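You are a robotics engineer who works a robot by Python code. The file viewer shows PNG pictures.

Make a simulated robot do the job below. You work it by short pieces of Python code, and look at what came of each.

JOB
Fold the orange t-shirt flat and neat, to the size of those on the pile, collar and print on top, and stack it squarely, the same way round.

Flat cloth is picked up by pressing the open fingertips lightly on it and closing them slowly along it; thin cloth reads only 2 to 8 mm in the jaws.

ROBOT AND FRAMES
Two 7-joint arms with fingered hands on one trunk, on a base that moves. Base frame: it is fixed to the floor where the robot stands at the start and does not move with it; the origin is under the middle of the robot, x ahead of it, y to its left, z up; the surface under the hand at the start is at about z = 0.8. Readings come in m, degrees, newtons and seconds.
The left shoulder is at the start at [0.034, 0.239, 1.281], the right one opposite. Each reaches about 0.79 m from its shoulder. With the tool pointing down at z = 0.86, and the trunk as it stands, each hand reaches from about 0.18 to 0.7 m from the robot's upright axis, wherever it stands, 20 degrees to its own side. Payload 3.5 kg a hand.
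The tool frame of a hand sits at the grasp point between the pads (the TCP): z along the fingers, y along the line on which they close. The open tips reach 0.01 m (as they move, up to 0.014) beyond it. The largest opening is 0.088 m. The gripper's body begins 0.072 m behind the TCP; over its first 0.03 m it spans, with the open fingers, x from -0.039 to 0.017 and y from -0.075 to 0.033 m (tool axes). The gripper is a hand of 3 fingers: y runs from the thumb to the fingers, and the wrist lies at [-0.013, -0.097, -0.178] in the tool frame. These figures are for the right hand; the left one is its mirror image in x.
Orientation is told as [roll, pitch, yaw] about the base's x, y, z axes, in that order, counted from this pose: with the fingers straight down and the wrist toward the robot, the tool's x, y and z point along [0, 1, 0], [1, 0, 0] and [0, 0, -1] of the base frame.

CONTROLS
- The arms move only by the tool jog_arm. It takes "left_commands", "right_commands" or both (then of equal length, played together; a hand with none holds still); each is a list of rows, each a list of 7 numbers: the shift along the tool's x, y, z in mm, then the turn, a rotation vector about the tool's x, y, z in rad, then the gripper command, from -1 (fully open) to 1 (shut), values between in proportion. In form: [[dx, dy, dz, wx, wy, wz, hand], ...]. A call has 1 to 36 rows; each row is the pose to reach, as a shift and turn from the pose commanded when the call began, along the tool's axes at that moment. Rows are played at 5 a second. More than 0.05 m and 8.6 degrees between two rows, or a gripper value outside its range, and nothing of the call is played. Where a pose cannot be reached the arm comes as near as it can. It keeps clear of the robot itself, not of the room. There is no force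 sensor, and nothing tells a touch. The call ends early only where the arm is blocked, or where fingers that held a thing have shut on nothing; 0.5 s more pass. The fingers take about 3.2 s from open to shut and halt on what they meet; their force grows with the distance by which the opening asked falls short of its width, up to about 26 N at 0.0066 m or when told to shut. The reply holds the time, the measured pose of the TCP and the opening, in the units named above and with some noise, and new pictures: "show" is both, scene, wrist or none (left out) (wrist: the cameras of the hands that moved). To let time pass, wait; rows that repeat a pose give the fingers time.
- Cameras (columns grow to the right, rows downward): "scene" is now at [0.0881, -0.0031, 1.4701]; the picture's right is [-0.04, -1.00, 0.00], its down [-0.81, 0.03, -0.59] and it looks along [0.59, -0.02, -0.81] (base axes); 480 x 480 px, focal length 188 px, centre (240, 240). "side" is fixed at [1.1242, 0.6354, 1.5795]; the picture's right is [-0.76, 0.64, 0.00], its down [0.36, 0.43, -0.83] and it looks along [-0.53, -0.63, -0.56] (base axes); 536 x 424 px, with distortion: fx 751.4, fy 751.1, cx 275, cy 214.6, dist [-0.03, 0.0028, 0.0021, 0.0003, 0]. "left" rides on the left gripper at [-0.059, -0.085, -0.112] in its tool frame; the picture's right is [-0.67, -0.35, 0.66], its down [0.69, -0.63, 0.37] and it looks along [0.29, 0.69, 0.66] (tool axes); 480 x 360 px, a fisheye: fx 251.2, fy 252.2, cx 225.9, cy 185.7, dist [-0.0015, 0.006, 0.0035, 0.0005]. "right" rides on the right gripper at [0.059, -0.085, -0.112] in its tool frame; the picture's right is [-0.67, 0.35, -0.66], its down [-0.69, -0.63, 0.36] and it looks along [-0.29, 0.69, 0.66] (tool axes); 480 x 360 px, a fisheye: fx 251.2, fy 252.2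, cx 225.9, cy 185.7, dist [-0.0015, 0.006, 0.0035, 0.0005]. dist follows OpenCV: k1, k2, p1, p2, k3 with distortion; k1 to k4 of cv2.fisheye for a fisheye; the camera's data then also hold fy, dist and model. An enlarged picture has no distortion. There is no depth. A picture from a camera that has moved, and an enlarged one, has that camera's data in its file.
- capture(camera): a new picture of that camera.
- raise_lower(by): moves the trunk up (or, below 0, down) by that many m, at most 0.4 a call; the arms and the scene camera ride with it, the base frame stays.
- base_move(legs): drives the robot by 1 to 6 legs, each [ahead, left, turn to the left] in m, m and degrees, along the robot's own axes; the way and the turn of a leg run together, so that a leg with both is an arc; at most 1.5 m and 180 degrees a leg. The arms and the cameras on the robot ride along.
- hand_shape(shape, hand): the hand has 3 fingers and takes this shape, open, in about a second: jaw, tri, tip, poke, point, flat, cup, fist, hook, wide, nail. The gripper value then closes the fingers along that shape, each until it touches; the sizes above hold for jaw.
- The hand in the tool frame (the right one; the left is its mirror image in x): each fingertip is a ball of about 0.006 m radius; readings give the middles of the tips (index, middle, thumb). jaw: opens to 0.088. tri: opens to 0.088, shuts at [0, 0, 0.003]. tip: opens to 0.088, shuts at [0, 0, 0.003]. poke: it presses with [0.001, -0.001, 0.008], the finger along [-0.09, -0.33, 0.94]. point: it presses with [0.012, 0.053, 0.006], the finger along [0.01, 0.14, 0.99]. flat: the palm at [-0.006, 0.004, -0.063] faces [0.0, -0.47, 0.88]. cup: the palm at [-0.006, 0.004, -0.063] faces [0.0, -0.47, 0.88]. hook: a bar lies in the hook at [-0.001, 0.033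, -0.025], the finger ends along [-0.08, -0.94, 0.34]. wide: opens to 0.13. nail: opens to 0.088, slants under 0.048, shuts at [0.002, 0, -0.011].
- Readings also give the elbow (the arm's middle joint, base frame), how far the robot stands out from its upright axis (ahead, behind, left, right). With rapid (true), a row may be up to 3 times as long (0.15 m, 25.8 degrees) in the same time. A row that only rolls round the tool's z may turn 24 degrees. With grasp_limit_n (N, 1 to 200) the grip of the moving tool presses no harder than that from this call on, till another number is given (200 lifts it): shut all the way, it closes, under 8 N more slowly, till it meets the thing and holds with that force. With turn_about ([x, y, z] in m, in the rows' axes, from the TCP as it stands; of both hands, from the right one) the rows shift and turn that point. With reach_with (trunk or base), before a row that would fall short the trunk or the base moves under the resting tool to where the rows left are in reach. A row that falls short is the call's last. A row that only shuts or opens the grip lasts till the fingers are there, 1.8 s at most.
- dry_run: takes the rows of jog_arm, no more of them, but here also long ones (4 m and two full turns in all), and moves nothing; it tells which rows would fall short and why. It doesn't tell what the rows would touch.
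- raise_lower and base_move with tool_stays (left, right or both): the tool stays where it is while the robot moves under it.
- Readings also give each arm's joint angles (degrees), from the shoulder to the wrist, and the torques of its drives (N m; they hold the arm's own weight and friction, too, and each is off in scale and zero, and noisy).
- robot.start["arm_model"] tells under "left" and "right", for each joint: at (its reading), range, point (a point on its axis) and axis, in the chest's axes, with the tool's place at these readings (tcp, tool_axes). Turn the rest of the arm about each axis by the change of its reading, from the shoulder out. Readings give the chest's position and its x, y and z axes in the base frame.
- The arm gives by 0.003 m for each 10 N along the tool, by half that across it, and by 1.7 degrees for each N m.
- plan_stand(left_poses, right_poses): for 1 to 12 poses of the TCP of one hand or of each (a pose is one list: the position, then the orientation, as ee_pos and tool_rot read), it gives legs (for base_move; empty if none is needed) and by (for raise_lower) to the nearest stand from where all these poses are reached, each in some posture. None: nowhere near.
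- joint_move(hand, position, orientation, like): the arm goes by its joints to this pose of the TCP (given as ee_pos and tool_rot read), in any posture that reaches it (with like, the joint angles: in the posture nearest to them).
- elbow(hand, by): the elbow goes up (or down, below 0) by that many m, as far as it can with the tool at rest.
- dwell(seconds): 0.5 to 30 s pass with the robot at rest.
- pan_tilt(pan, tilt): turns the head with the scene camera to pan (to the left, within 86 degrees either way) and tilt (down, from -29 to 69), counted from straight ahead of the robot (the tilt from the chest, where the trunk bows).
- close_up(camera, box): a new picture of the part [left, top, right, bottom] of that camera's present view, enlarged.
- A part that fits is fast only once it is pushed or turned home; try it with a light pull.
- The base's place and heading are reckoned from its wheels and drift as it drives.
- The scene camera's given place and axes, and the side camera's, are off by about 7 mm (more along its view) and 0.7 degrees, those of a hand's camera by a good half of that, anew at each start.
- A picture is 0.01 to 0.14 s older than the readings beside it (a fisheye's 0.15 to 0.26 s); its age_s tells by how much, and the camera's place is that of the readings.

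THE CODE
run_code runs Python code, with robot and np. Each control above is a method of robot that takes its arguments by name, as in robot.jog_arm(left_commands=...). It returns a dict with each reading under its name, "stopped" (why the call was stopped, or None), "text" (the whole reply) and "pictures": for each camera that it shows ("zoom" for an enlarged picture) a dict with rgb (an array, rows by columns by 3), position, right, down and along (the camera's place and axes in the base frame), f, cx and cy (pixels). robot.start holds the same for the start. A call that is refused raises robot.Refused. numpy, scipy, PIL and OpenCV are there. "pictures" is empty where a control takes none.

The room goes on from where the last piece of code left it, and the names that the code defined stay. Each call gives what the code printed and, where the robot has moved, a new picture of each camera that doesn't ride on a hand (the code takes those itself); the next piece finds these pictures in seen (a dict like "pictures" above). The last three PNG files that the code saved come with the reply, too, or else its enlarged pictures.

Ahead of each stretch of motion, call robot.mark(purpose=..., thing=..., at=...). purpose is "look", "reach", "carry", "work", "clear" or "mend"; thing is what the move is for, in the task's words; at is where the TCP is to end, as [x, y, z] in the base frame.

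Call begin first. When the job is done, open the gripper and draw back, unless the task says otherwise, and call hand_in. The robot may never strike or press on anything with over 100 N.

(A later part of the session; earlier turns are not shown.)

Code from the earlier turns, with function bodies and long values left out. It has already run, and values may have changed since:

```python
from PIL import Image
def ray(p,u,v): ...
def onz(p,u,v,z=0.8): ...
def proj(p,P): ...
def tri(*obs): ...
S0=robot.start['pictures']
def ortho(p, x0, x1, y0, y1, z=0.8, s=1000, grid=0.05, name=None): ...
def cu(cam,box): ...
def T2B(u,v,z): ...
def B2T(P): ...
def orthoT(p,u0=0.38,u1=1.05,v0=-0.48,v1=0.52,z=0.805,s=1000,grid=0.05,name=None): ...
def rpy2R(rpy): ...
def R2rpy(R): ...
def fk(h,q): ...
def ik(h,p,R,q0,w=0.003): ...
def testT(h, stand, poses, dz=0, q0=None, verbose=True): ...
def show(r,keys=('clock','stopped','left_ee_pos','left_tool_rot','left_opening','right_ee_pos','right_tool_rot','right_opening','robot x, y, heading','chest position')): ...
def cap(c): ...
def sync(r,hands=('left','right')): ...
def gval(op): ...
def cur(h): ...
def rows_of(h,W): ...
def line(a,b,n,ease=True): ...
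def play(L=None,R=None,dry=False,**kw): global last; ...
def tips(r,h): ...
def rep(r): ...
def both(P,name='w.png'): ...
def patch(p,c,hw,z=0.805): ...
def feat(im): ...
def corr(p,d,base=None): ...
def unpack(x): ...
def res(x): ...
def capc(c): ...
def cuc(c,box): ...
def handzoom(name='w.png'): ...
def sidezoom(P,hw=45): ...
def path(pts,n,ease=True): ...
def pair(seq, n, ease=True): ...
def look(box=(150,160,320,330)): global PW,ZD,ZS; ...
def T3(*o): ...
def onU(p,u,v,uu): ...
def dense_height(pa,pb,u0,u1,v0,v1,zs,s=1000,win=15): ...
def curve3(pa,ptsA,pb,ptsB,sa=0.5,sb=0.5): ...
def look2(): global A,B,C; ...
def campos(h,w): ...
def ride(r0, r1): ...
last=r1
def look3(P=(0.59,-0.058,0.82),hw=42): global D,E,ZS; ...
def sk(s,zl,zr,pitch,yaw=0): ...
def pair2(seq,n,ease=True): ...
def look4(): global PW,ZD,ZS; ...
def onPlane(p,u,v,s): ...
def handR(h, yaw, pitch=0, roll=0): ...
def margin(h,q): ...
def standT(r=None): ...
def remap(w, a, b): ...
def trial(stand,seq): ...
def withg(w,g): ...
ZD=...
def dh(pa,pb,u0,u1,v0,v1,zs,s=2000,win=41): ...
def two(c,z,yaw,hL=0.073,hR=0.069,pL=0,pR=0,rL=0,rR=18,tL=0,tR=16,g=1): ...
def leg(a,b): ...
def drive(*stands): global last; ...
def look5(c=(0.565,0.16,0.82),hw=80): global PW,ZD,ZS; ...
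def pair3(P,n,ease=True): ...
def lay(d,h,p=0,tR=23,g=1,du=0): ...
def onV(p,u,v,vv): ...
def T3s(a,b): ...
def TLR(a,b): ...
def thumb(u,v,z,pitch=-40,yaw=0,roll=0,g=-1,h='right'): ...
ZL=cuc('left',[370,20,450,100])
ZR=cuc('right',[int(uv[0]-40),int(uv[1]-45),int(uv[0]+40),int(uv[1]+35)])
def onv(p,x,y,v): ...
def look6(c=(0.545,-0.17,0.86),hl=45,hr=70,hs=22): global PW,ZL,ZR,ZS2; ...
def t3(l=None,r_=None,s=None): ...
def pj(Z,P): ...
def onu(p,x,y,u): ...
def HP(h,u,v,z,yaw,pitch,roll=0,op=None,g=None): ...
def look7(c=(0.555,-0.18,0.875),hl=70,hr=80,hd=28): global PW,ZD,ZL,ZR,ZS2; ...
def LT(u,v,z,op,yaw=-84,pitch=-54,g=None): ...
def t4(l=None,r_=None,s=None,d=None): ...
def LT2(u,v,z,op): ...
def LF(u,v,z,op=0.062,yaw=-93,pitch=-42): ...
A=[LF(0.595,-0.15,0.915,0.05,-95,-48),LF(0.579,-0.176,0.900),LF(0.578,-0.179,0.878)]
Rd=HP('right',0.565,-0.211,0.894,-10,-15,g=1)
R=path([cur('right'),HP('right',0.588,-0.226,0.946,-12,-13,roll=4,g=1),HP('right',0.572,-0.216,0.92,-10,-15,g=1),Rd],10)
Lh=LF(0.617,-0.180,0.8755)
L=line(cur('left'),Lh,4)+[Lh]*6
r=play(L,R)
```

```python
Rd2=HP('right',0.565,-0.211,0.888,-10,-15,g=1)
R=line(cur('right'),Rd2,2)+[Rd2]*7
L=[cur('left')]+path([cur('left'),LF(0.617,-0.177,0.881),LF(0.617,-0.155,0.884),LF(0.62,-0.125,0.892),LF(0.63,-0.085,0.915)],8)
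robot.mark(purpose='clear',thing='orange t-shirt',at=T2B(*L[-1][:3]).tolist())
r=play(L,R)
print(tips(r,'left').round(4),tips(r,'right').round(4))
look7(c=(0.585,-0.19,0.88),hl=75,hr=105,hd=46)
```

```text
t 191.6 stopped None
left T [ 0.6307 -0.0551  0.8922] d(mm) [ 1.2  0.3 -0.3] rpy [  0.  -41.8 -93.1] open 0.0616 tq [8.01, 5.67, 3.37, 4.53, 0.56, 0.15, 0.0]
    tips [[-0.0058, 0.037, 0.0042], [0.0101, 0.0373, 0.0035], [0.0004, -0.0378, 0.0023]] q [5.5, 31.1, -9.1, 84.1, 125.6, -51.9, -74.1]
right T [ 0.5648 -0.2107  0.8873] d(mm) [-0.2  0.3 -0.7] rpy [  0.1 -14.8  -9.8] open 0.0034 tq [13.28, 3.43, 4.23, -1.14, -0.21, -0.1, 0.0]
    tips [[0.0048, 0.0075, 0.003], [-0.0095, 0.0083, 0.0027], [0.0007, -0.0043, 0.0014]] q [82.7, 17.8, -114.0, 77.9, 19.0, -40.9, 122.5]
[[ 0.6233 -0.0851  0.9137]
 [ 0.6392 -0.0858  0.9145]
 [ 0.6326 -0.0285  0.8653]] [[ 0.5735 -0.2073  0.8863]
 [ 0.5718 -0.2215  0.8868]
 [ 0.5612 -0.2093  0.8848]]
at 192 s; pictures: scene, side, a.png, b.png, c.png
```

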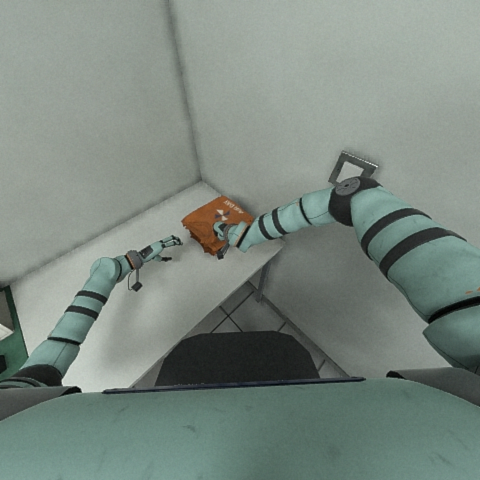

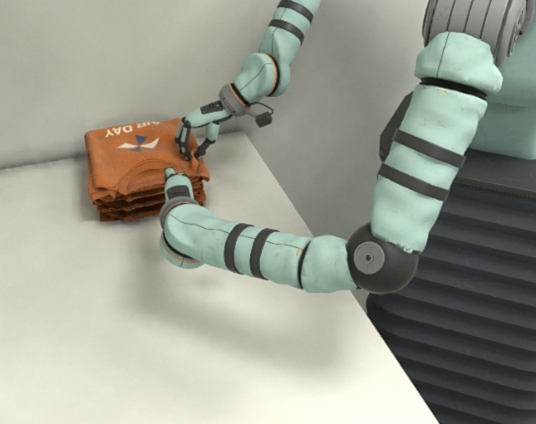

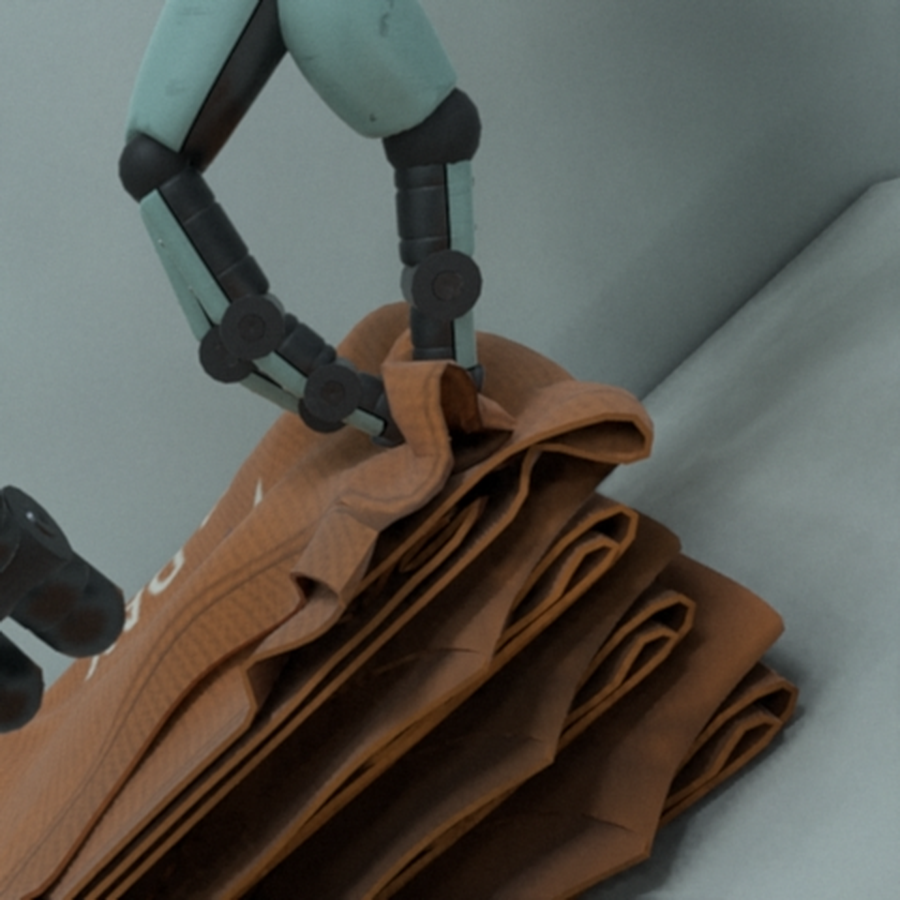

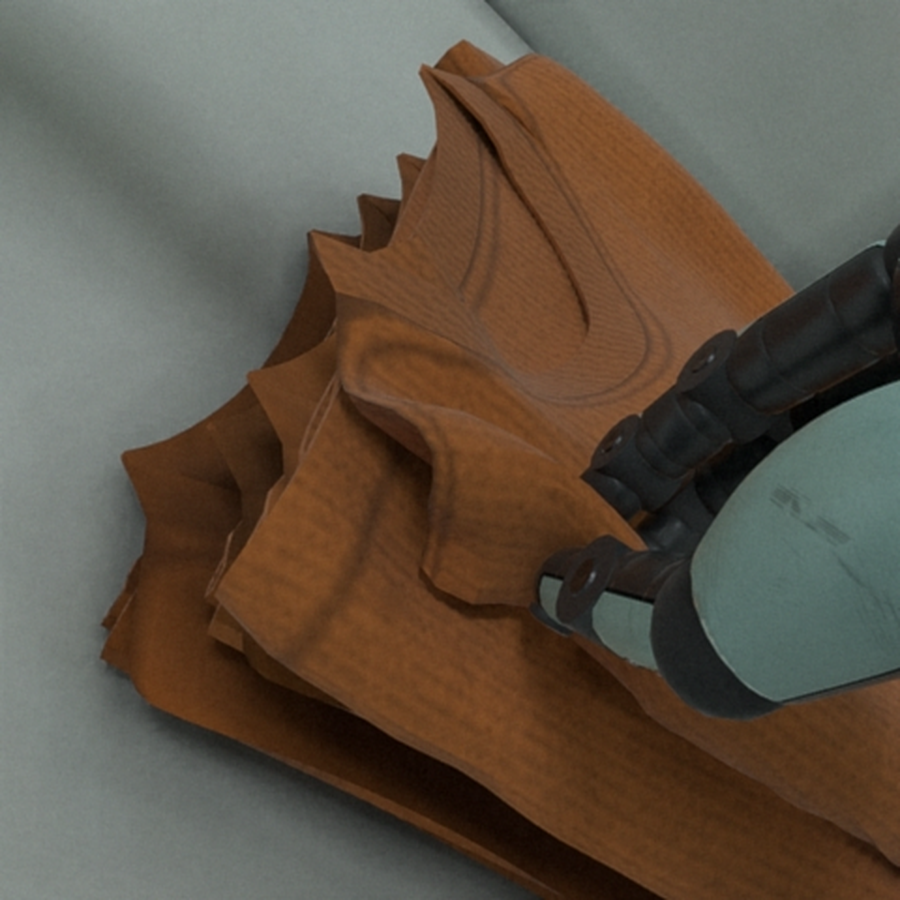

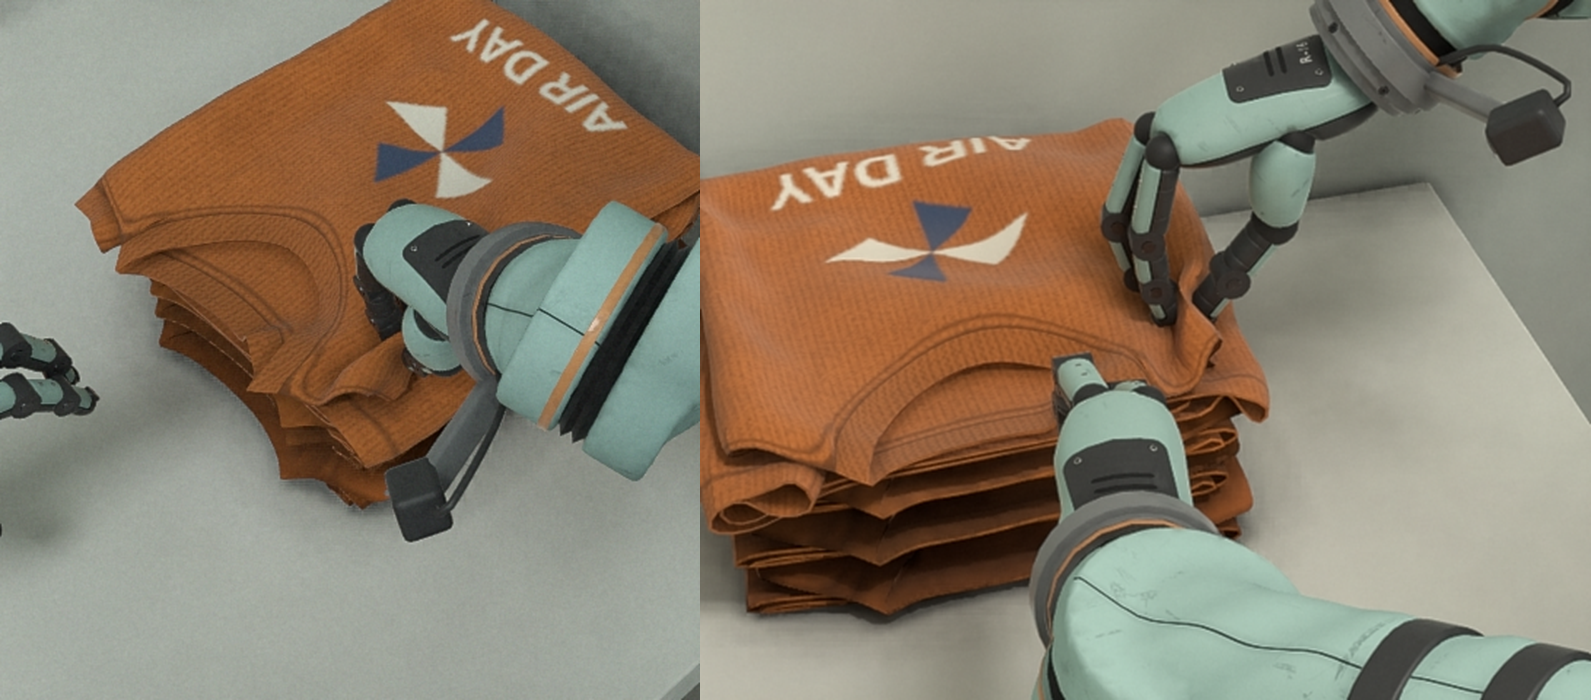

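```python
R=line(cur('right'),HP('right',0.559,-0.209,0.894,-10,-15,g=1),3)
R+=[HP('right',0.559,-0.209,0.895,-10,-15,op=0.006),HP('right',0.559,-0.209,0.896,-10,-15,op=0.013),HP('right',0.559,-0.209,0.897,-10,-15,op=0.020),HP('right',0.558,-0.209,0.899,-10,-15,op=0.027)]
R+=path([R[-1],HP('right',0.556,-0.208,0.92,-10,-15,op=0.038),HP('right',0.535,-0.195,0.955,-12,-17,op=0.05)],6)
robot.mark(purpose='clear',thing='orange t-shirt',at=T2B(*R[-1][:3]).tolist())
r=play(None,R)
print(B2T(np.array(r['right_elbow'])))
look7(c=(0.62,-0.21,0.88),hl=100,hr=115,hd=50)
```

```text
t 195.1 stopped None
left T [ 0.6306 -0.0556  0.8918] d(mm) [ 1.1 -0.2 -0.7] rpy [ -0.1 -41.8 -93.1] open 0.0616 tq [7.85, 6.08, 2.85, 5.14, 0.39, 0.28, 0.06]
    tips [[-0.0058, 0.037, 0.0042], [0.0101, 0.0373, 0.0035], [0.0004, -0.0378, 0.0023]] q [5.5, 31.0, -9.1, 83.7, 125.8, -52.0, -74.3]
right T [ 0.5348 -0.1951  0.9539] d(mm) [-0.2 -0.1 -1.1] rpy [ -0.1 -16.8 -11.9] open 0.049 tq [13.39, 3.85, 4.91, -0.62, -0.25, -0.1, -0.04]
    tips [[0.0043, 0.0303, 0.0032], [-0.0083, 0.0315, 0.0026], [0.0002, -0.0314, 0.0028]] q [89.8, 25.4, -111.9, 97.5, 26.2, -55.8, 127.5]
[ 0.2235 -0.3255  1.28  ]
at 195 s; pictures: scene, side, a.png, b.png, c.png
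```

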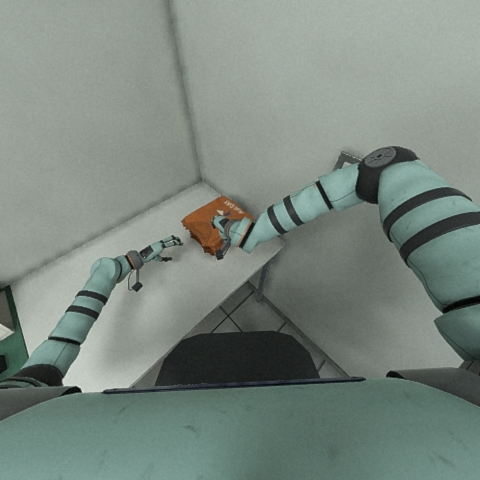

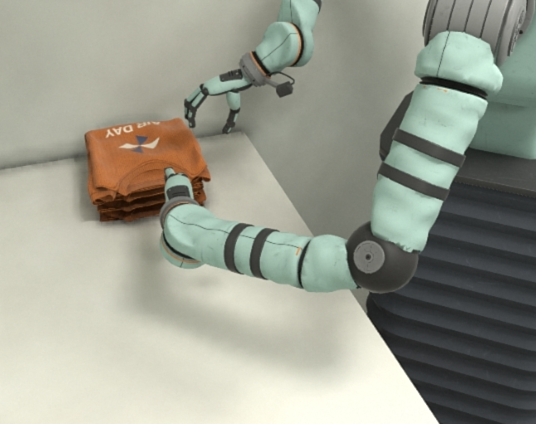

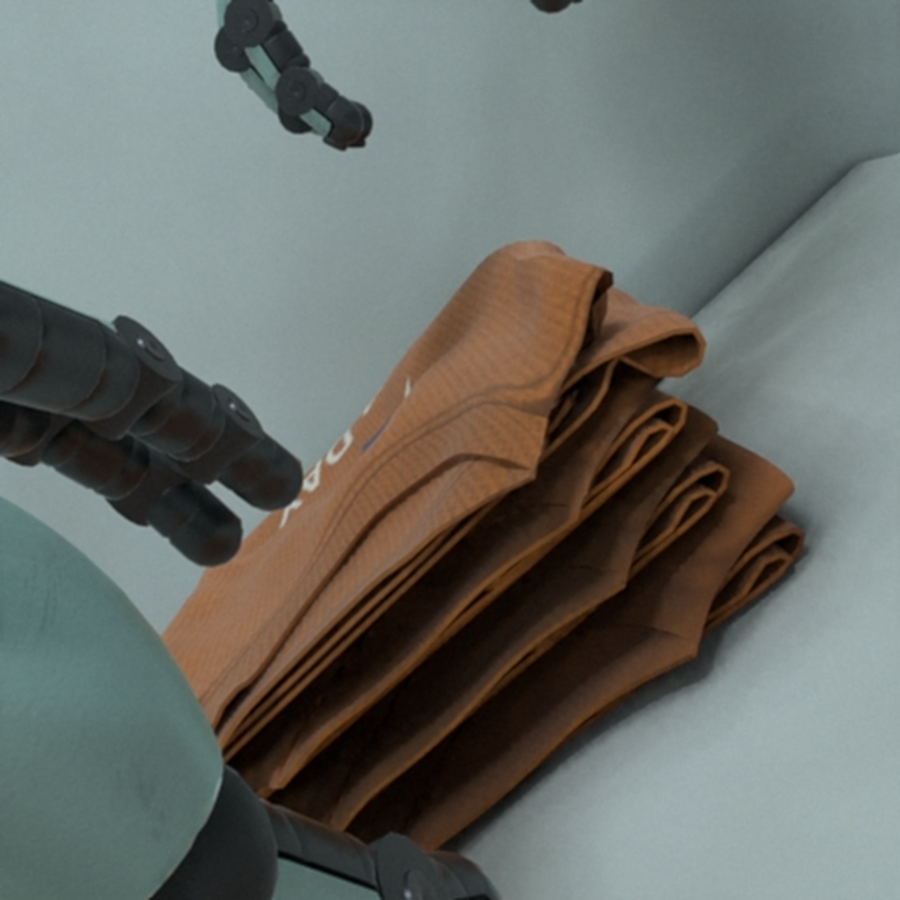

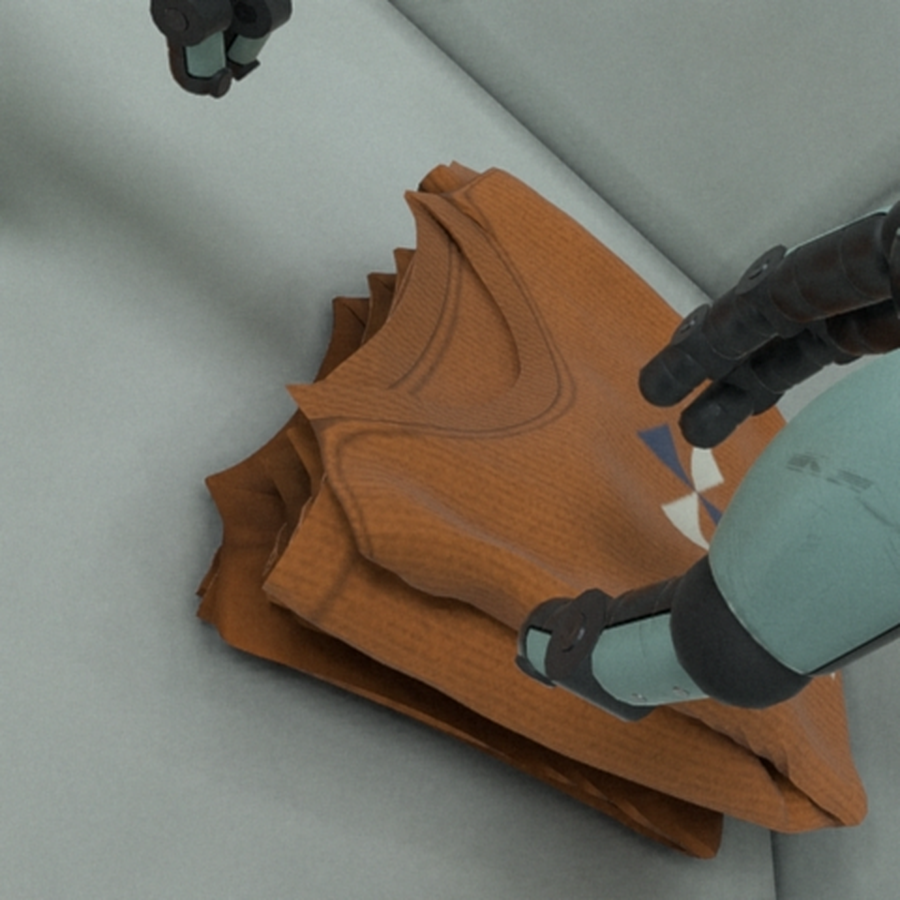

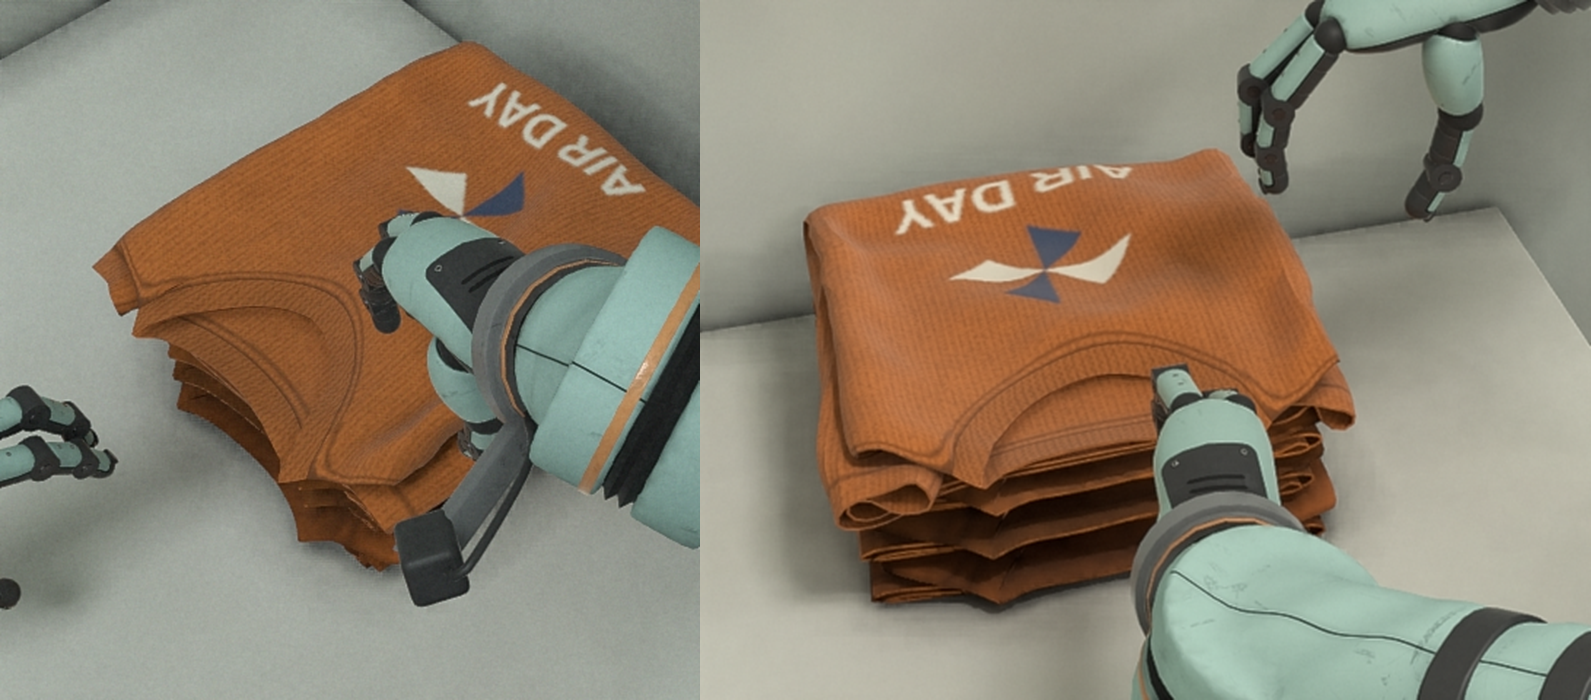

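```python
print('near apex',t4((705,345),(263,588),None,(1356,418)))
print('near shoulder',t4((612,275),(362,552),None,(1338,360)))
print('collar near tip',t4((535,476),(287,385),(280,483)))
print('collar far tip',t4(None,(406,192),(134,336),(985,487)))
print('far hem corner',t4(None,(452,162),(93,266),(840,505)))
print('far hem S',t4(None,None,(120,316),(932,503)))
print('far shoulder',t4(None,(492,168),(118,243),(853,447)))
print('fold far',t4(None,None,(472,44),(808,212)))
print('fold near',t4(None,(866,815),None,(1228,158)))
print('logo',t4(None,(697,492),(463,215),(1044,270)))
print('pile bottom near-back',t4(None,(715,855),None,None) if False else '')
print('pile far tip3',t4(None,(335,298),(178,408),(1000,603)))
sc=capc('scene'); uv=proj(sc,T2B(0.63,-0.26,0.87))[0]; hw=48
ZS=cuc('scene',[int(uv[0]-hw),int(uv[1]-hw),int(uv[0]+hw),int(uv[1]+hw)])
orthoT(ZS,0.48,0.80,-0.44,-0.10,z=0.88,s=2600,grid=0.02,name='o1.png')
orthoT(ZD,0.48,0.80,-0.44,-0.10,z=0.88,s=2600,grid=0.02,name='o2.png')
Zf=sidezoom((0.74,-0.19,0.86),32); Image.fromarray(Zf['rgb']).resize((1072,int(1072*Zf['rgb'].shape[0]/Zf['rgb'].shape[1])),Image.LANCZOS).save('o3.png')
```

```text
near apex (array([ 0.5438, -0.1655,  0.857 ]), array([0.0035, 0.0012, 0.003 ]))
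near shoulder (array([ 0.5471, -0.1755,  0.8822]), array([0.0022, 0.0009, 0.0016]))
collar near tip (array([ 0.5954, -0.1453,  0.8652]), array([0.0009, 0.001 , 0.0007]))
collar far tip (array([ 0.7026, -0.1448,  0.8717]), array([0.0006, 0.0017, 0.0023]))
far hem corner (array([ 0.7586, -0.1575,  0.8658]), array([0.0005, 0.0015, 0.0011]))
far hem S (array([ 0.7235, -0.1492,  0.8649]), array([0.0015, 0.0015]))
far shoulder (array([ 0.7486, -0.17  ,  0.8823]), array([0.0009, 0.0004, 0.0006]))
fold far (array([ 0.7392, -0.3876,  0.88  ]), array([0.0003, 0.0003]))
fold near (array([ 0.5448, -0.3838,  0.8815]), array([0.0035, 0.0035]))
logo (array([ 0.6478, -0.3021,  0.8797]), array([0.001 , 0.0015, 0.0018]))
pile bottom near-back 
pile far tip3 (array([ 0.7015, -0.153 ,  0.809 ]), array([0.0005, 0.0016, 0.002 ]))
at 195 s; pictures: o1.png, o2.png, o3.png
```

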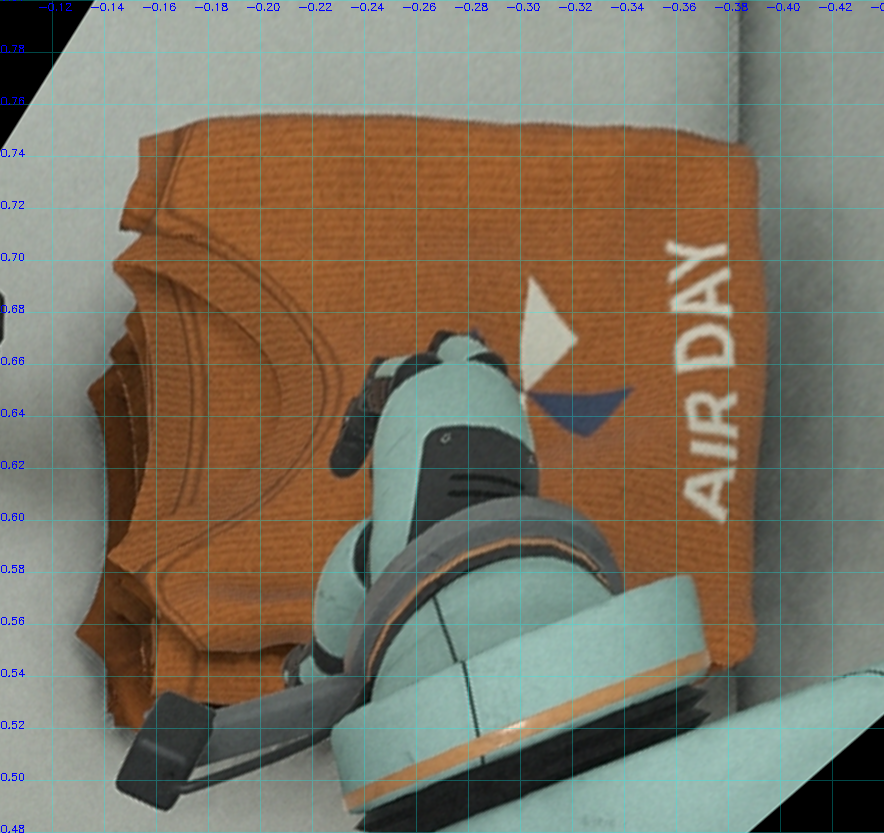

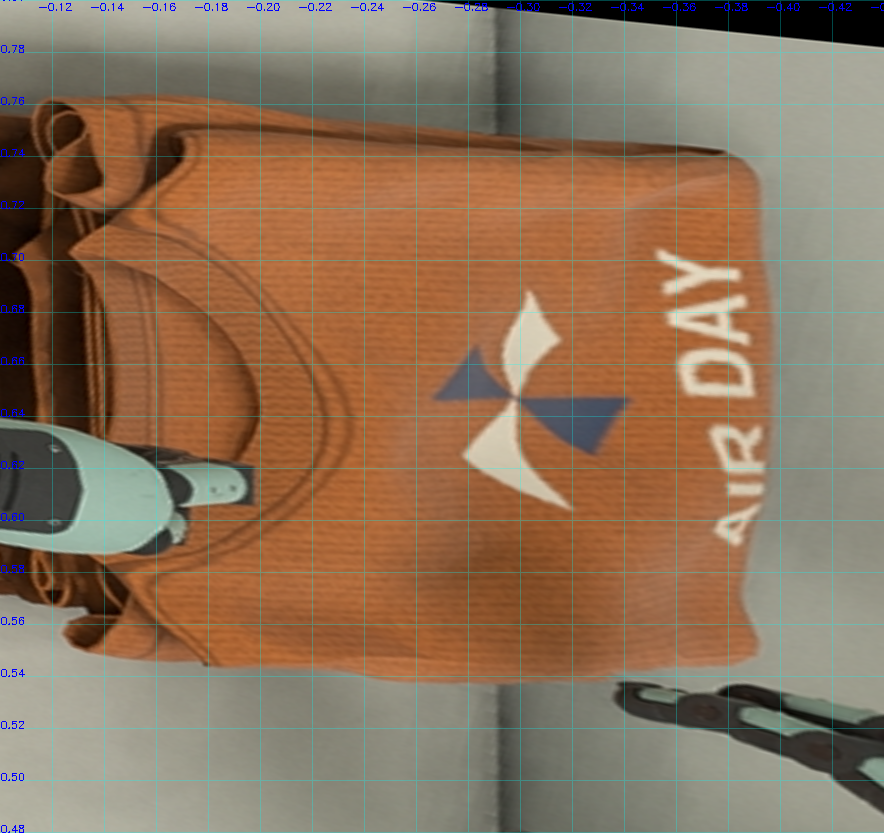

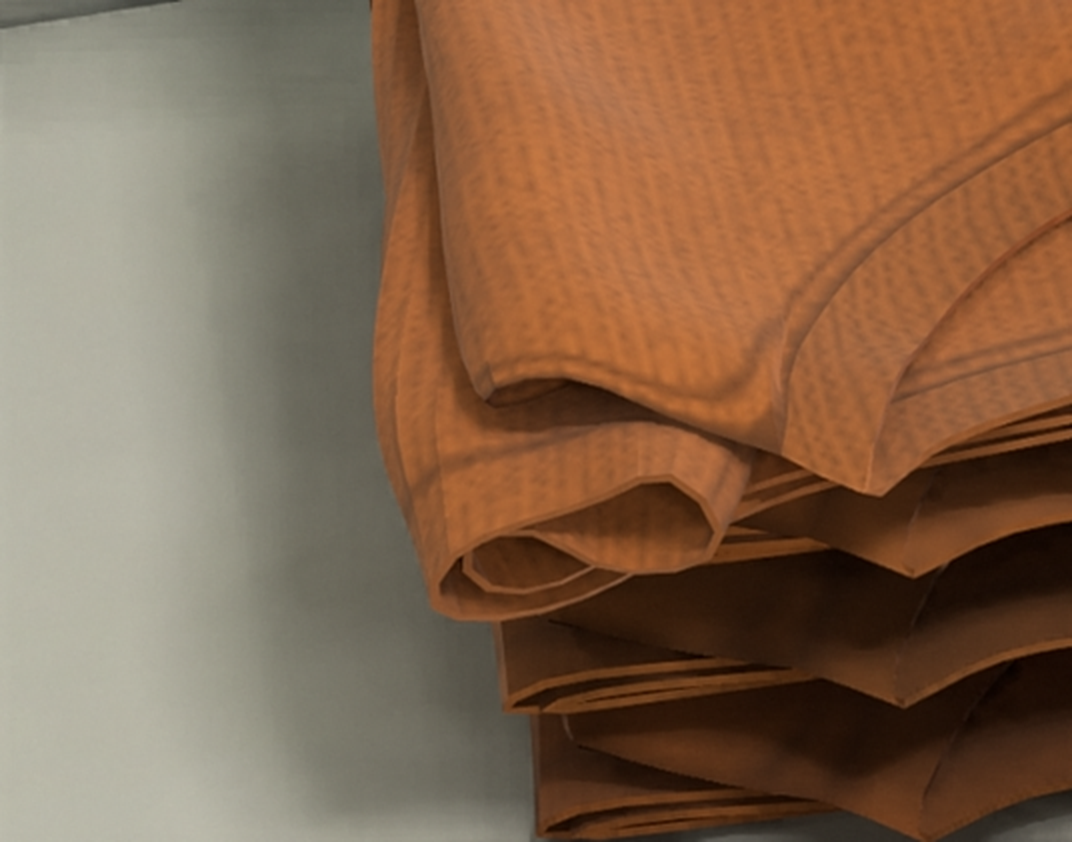

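```python
kr=ZR['rgb'].shape[0]/900
def oz(Z,x,y,z,sz):
    kk=Z['rgb'].shape[0]/sz; return B2T(onz(Z,x*kk,y*kk,z)).round(4)
print('pile bottom near edge')
for a in [(200,620),(235,647),(400,712),(560,785),(712,857)]: print([oz(ZR,*a,z,900) for z in (0.806,0.812,0.818)])
print('my near edge')
for a in [(268,603),(340,642),(430,688),(540,742),(660,790),(780,832),(860,822)]: print([oz(ZR,*a,z,900) for z in (0.858,0.865,0.872)])
Hf=int(1072*Zf['rgb'].shape[0]/Zf['rgb'].shape[1])
print('pile far edges')
for a,zs in [((536,835),(0.804,0.808)),((532,718),(0.812,0.818)),((503,708),(0.825,0.83)),((495,625),(0.832,0.838))]: print([oz(Zf,*a,z,Hf) for z in zs])
print('my far edge')
for a in [(432,605),(400,500),(374,400),(382,260),(372,80),(371,5)]: print([oz(Zf,*a,z,Hf) for z in (0.852,0.86,0.868)])
print('pile tips',[oz(Zf,*a,z,Hf) for a,z in [((925,840),0.808),((903,707),0.828),((912,577),0.848)]])
print('near tips',t4((695,657),(207,482),(298,541)),t4((627,582),None,(298,510)) )
```

```text
pile bottom near edge
[array([ 0.5565, -0.1668,  0.806 ]), array([ 0.5534, -0.1654,  0.812 ]), array([ 0.5502, -0.164 ,  0.818 ])]
[array([ 0.5534, -0.179 ,  0.806 ]), array([ 0.5503, -0.1773,  0.812 ]), array([ 0.5472, -0.1756,  0.818 ])]
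[array([ 0.5548, -0.2359,  0.806 ]), array([ 0.5516, -0.2327,  0.812 ]), array([ 0.5485, -0.2296,  0.818 ])]
[array([ 0.5532, -0.3064,  0.806 ]), array([ 0.5501, -0.3014,  0.812 ]), array([ 0.547 , -0.2965,  0.818 ])]
[array([ 0.5502, -0.3916,  0.806 ]), array([ 0.5472, -0.3844,  0.812 ]), array([ 0.5442, -0.3772,  0.818 ])]
my near edge
[array([ 0.5391, -0.167 ,  0.858 ]), array([ 0.535, -0.165,  0.865]), array([ 0.5309, -0.1629,  0.872 ])]
[array([ 0.5377, -0.1874,  0.858 ]), array([ 0.5337, -0.1845,  0.865 ]), array([ 0.5296, -0.1817,  0.872 ])]
[array([ 0.5365, -0.2153,  0.858 ]), array([ 0.5325, -0.2113,  0.865 ]), array([ 0.5285, -0.2074,  0.872 ])]
[array([ 0.5354, -0.2543,  0.858 ]), array([ 0.5314, -0.2488,  0.865 ]), array([ 0.5275, -0.2434,  0.872 ])]
[array([ 0.5371, -0.3049,  0.858 ]), array([ 0.5331, -0.2975,  0.865 ]), array([ 0.5291, -0.2901,  0.872 ])]
[array([ 0.5414, -0.3684,  0.858 ]), array([ 0.5372, -0.3586,  0.865 ]), array([ 0.533 , -0.3487,  0.872 ])]
[array([ 0.56  , -0.4262,  0.858 ]), array([ 0.5551, -0.4141,  0.865 ]), array([ 0.5502, -0.402 ,  0.872 ])]
pile far edges
[array([ 0.7505, -0.1757,  0.804 ]), array([ 0.7509, -0.1697,  0.808 ])]
[array([ 0.7476, -0.193 ,  0.812 ]), array([ 0.7481, -0.1837,  0.818 ])]
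[array([ 0.7522, -0.1767,  0.825 ]), array([ 0.7527, -0.1689,  0.83  ])]
[array([ 0.751, -0.187,  0.832]), array([ 0.7516, -0.1775,  0.838 ])]
my far edge
[array([ 0.7602, -0.1631,  0.852 ]), array([ 0.7609, -0.1504,  0.86  ]), array([ 0.7616, -0.1377,  0.868 ])]
[array([ 0.7608, -0.1912,  0.852 ]), array([ 0.7615, -0.1781,  0.86  ]), array([ 0.7621, -0.1651,  0.868 ])]
[array([ 0.7607, -0.2185,  0.852 ]), array([ 0.7614, -0.2052,  0.86  ]), array([ 0.7621, -0.1919,  0.868 ])]
[array([ 0.7547, -0.2563,  0.852 ]), array([ 0.7554, -0.2426,  0.86  ]), array([ 0.7561, -0.2289,  0.868 ])]
[array([ 0.7493, -0.3085,  0.852 ]), array([ 0.7501, -0.2942,  0.86  ]), array([ 0.7509, -0.2799,  0.868 ])]
[array([ 0.7465, -0.331 ,  0.852 ]), array([ 0.7473, -0.3165,  0.86  ]), array([ 0.7481, -0.3019,  0.868 ])]
pile tips [array([ 0.7002, -0.1512,  0.808 ]), array([ 0.7005, -0.1546,  0.828 ]), array([ 0.697 , -0.1555,  0.848 ])]
near tips (array([ 0.6   , -0.1493,  0.8059]), array([0.001 , 0.0021, 0.0011])) (array([ 0.5998, -0.153 ,  0.83  ]), array([0.0004, 0.0004]))
at 195 s; pictures: none, as the robot has not moved
```

```python
Lr=HP('left',0.60,0.07,0.95,-75,-40,g=-1)
Rr_=HP('right',0.52,-0.07,1.01,-22,-22,g=-1)
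L=line(cur('left'),Lr,9); R=path([cur('right'),HP('right',0.53,-0.15,0.99,-15,-19,op=0.066),Rr_],9)
testT('right',standT(),[w[:6] for w in R[::2]],q0=np.array(last['right_joint angles']))
testT('left',standT(),[w[:6] for w in L[::4]],q0=np.array(last['left_joint angles']))
print(campos('right',Rr_).round(3),campos('left',Lr).round(3))
play(L,R,dry=True);
```

```text
right [  0.534  -0.187   0.963  -0.    -17.361 -12.444] q [  91.   25. -111.   99.   28.  -59.  128.] err 0.000 0.0 elbow [ 0.23 -0.33  1.28] wr [ 0.39 -0.17  1.1 ]
right [  0.531  -0.162   0.983  -0.    -18.475 -14.093] q [  92.   24. -109.  103.   33.  -67.  131.] err 0.000 0.0 elbow [ 0.24 -0.32  1.29] wr [ 0.38 -0.14  1.12]
right [  0.528  -0.129   0.998  -0.    -19.839 -16.641] q [  93.   20. -106.  106.   39.  -78.  136.] err 0.000 0.0 elbow [ 0.25 -0.3   1.29] wr [ 0.38 -0.1   1.13]
right [  0.523  -0.095   1.008  -0.    -21.125 -19.644] q [  93.   15. -103.  107.   46.  -90.  142.] err 0.000 0.0 elbow [ 0.26 -0.28  1.28] wr [ 0.37 -0.05  1.14]
right [  0.52  -0.07   1.01   0.   -22.   -22.  ] q [  92.   10. -101.  106.   50.  -98.  146.] err 0.000 0.0 elbow [ 0.28 -0.26  1.27] wr [ 0.37 -0.02  1.14]
left [  0.627  -0.046   0.897   0.    -41.855 -91.691] q [  3.  32.  -8.  87. 125. -50. -73.] err 0.000 0.0 elbow [0.45 0.35 1.02] wr [0.65 0.14 0.96]
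left [  0.613   0.016   0.925   0.    -40.861 -82.753] q [-11.  37.  -4. 105. 117. -39. -66.] err 0.000 0.0 elbow [0.41 0.41 1.03] wr [0.6  0.21 1.  ]
left [  0.6    0.07   0.95   0.   -40.   -75.  ] q [-24.  39.   2. 117. 111. -31. -61.] err 0.000 0.0 elbow [0.37 0.46 1.06] wr [0.56 0.26 1.02]
[0.43  0.03  1.082] [0.508 0.187 0.981]
every row is in reach
left fingertips at the last pose, as now bent (base frame): [[0.576, -0.18, 0.97], [0.592, -0.181, 0.971], [0.588, -0.123, 0.924]]
right fingertips at the last pose, as now bent (base frame): [[0.485, -0.268, 1.018], [0.476, -0.279, 1.018], [0.44, -0.232, 0.995]]
at 195 s; pictures: scene, side
```

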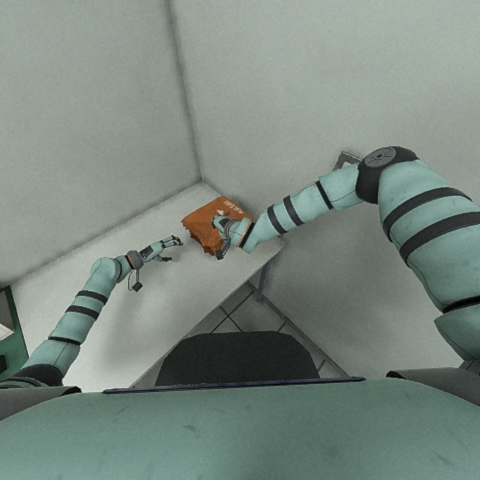

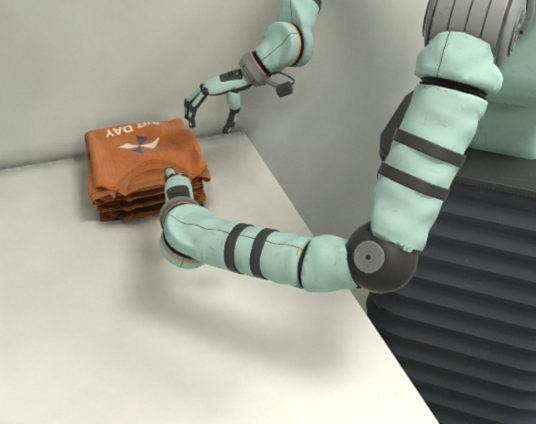

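```python
kl=ZL['rgb'].shape[0]/900
print(B2T(ZL['position']))
for a in [(560,248),(530,241),(497,252),(450,310),(410,365),(350,430),(280,515),(200,585)]:
    print(a,[onv(ZL,a[0]*kl,a[1]*kl,v).round(3) for v in (-0.25,-0.31,-0.375)])
print('A letter',t4((410,385),None,(632,182),(1120,172)))
print('Y letter',t4(None,None,(487,100),(912,215)))
```

```text
[0.5814 0.0779 0.9188]
(560, 248) [array([ 0.545, -0.25 ,  0.89 ]), array([ 0.539, -0.31 ,  0.884]), array([ 0.531, -0.375,  0.879])]
(530, 241) [array([ 0.55 , -0.25 ,  0.898]), array([ 0.544, -0.31 ,  0.894]), array([ 0.538, -0.375,  0.89 ])]
(497, 252) [array([ 0.56 , -0.25 ,  0.903]), array([ 0.556, -0.31 ,  0.901]), array([ 0.551, -0.375,  0.897])]
(450, 310) [array([ 0.583, -0.25 ,  0.901]), array([ 0.584, -0.31 ,  0.898]), array([ 0.584, -0.375,  0.894])]
(410, 365) [array([ 0.605, -0.25 ,  0.898]), array([ 0.61 , -0.31 ,  0.894]), array([ 0.615, -0.375,  0.89 ])]
(350, 430) [array([ 0.636, -0.25 ,  0.897]), array([ 0.645, -0.31 ,  0.893]), array([ 0.656, -0.375,  0.888])]
(280, 515) [array([ 0.675, -0.25 ,  0.893]), array([ 0.692, -0.31 ,  0.888]), array([ 0.711, -0.375,  0.883])]
(200, 585) [array([ 0.715, -0.25 ,  0.896]), array([ 0.74 , -0.31 ,  0.892]), array([ 0.766, -0.375,  0.887])]
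A letter (array([ 0.6079, -0.3725,  0.884 ]), array([0.013 , 0.0036, 0.0103]))
Y letter (array([ 0.6961, -0.3603,  0.8854]), array([0.0011, 0.0011]))
at 195 s; pictures: none, as the robot has not moved
```

```python
robot.mark(purpose='clear',thing='orange t-shirt',at=T2B(*Rr_[:3]).tolist())
r=play(L,R)
print(B2T(np.array(r['right_elbow'])),B2T(np.array(r['left_elbow'])))
look5((0.645,-0.26,0.86),52)
```

```text
t 197.4 stopped None
left T [0.6011 0.0699 0.9502] d(mm) [ 1.1 -0.1  0.2] rpy [ -0.1 -39.9 -74.9] open 0.0812 tq [2.32, 6.52, 3.76, 4.14, 0.3, 0.28, 0.03]
    tips [[-0.0046, 0.0493, 0.0019], [0.0087, 0.0505, 0.0027], [0.0001, -0.0501, 0.0006]] q [-23.5, 41.5, 0.6, 116.8, 111.6, -28.4, -61.5]
right T [ 0.5197 -0.0695  1.0096] d(mm) [-0.3  0.5 -0.4] rpy [  0.3 -21.9 -22. ] open 0.0806 tq [10.58, 3.49, 4.96, -0.45, -0.51, -0.21, -0.03]
    tips [[0.0047, 0.0486, 0.0016], [-0.0093, 0.0499, 0.0038], [0.0001, -0.0513, 0.0009]] q [91.9, 10.6, -101.1, 106.7, 49.7, -98.0, 146.1]
[ 0.2729 -0.2616  1.271 ] [0.3741 0.4682 1.066 ]
at 199 s; pictures: scene, side, w.png, o1.png, o2.png
```

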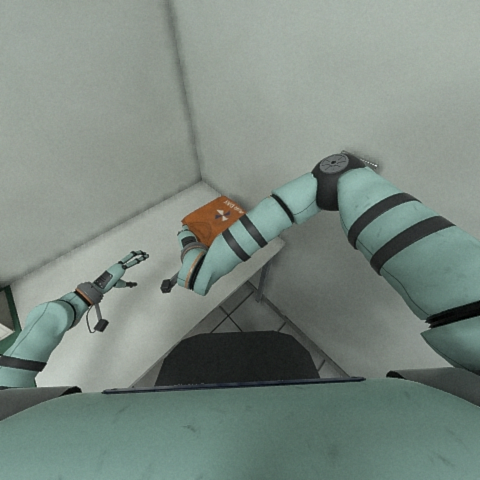

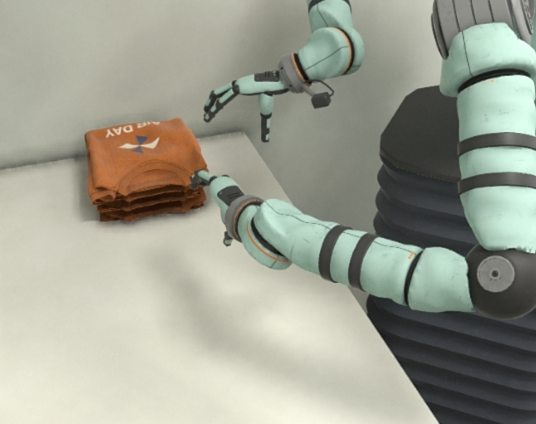

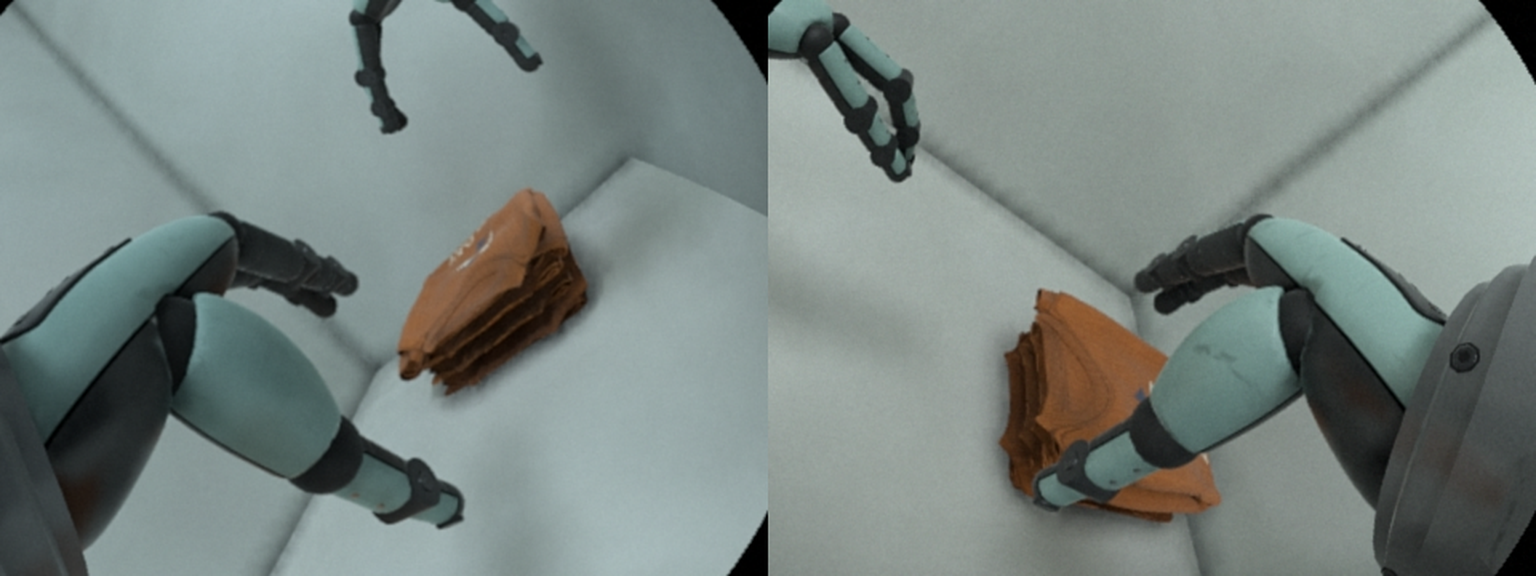

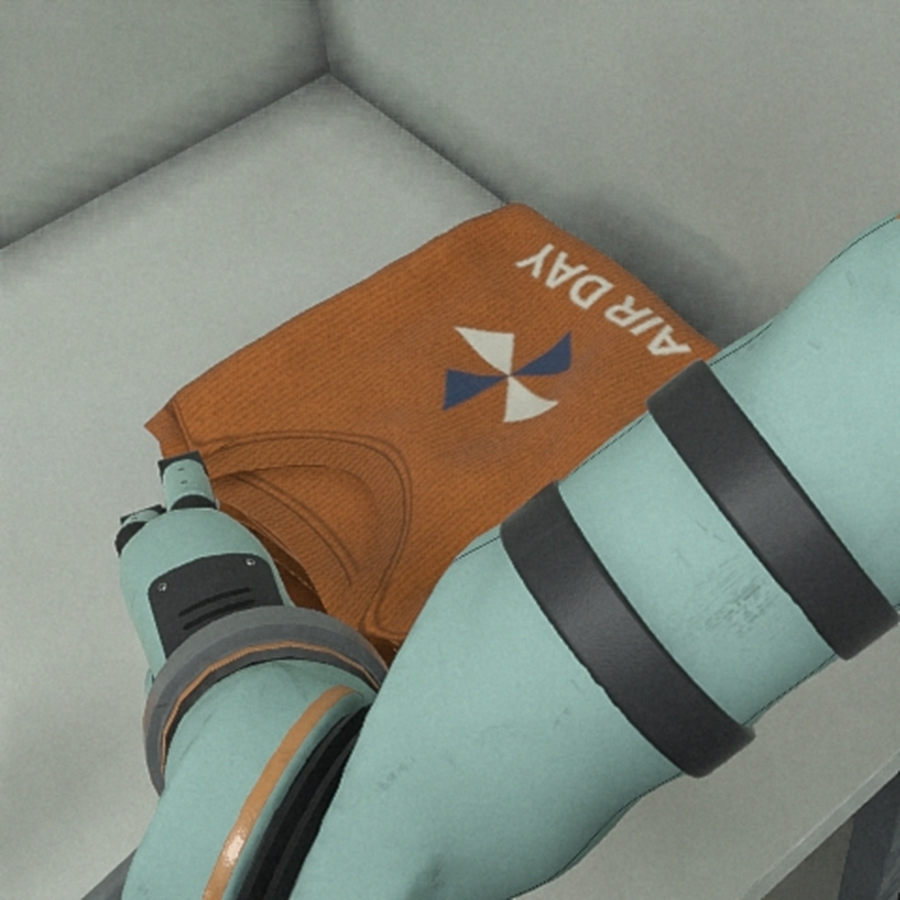

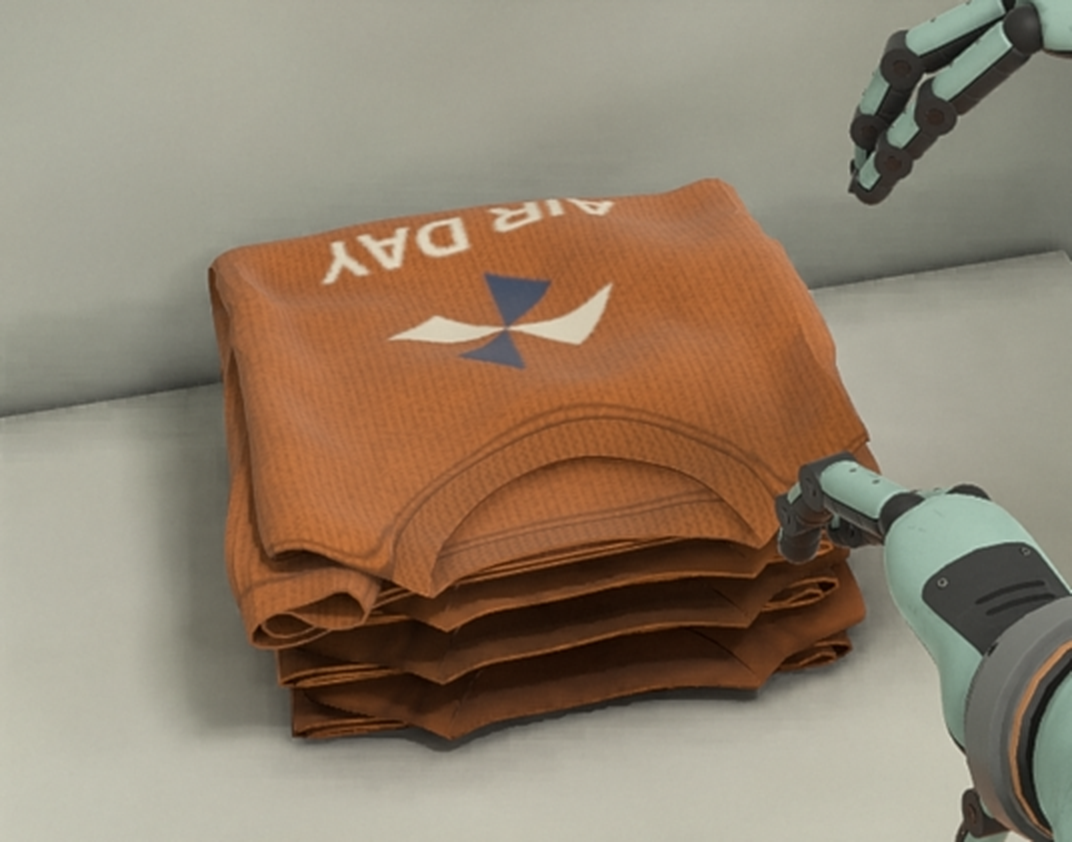

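```python
a=Image.fromarray(S0['side']['rgb']).crop((70,100,240,240)).resize((765,630),Image.LANCZOS)
b=Image.fromarray(capc('side')['rgb']).crop((70,100,240,240)).resize((765,630),Image.LANCZOS)
im=Image.new('RGB',(1530,630)); im.paste(a,(0,0)); im.paste(b,(765,0)); im.save('a.png')
Zl=cuc('left',[235,105,385,255]); Image.fromarray(Zl['rgb']).resize((900,900),Image.LANCZOS).rotate(-38,Image.BICUBIC).save('b.png')
```

```text
at 202 s; pictures: a.png, b.png
```

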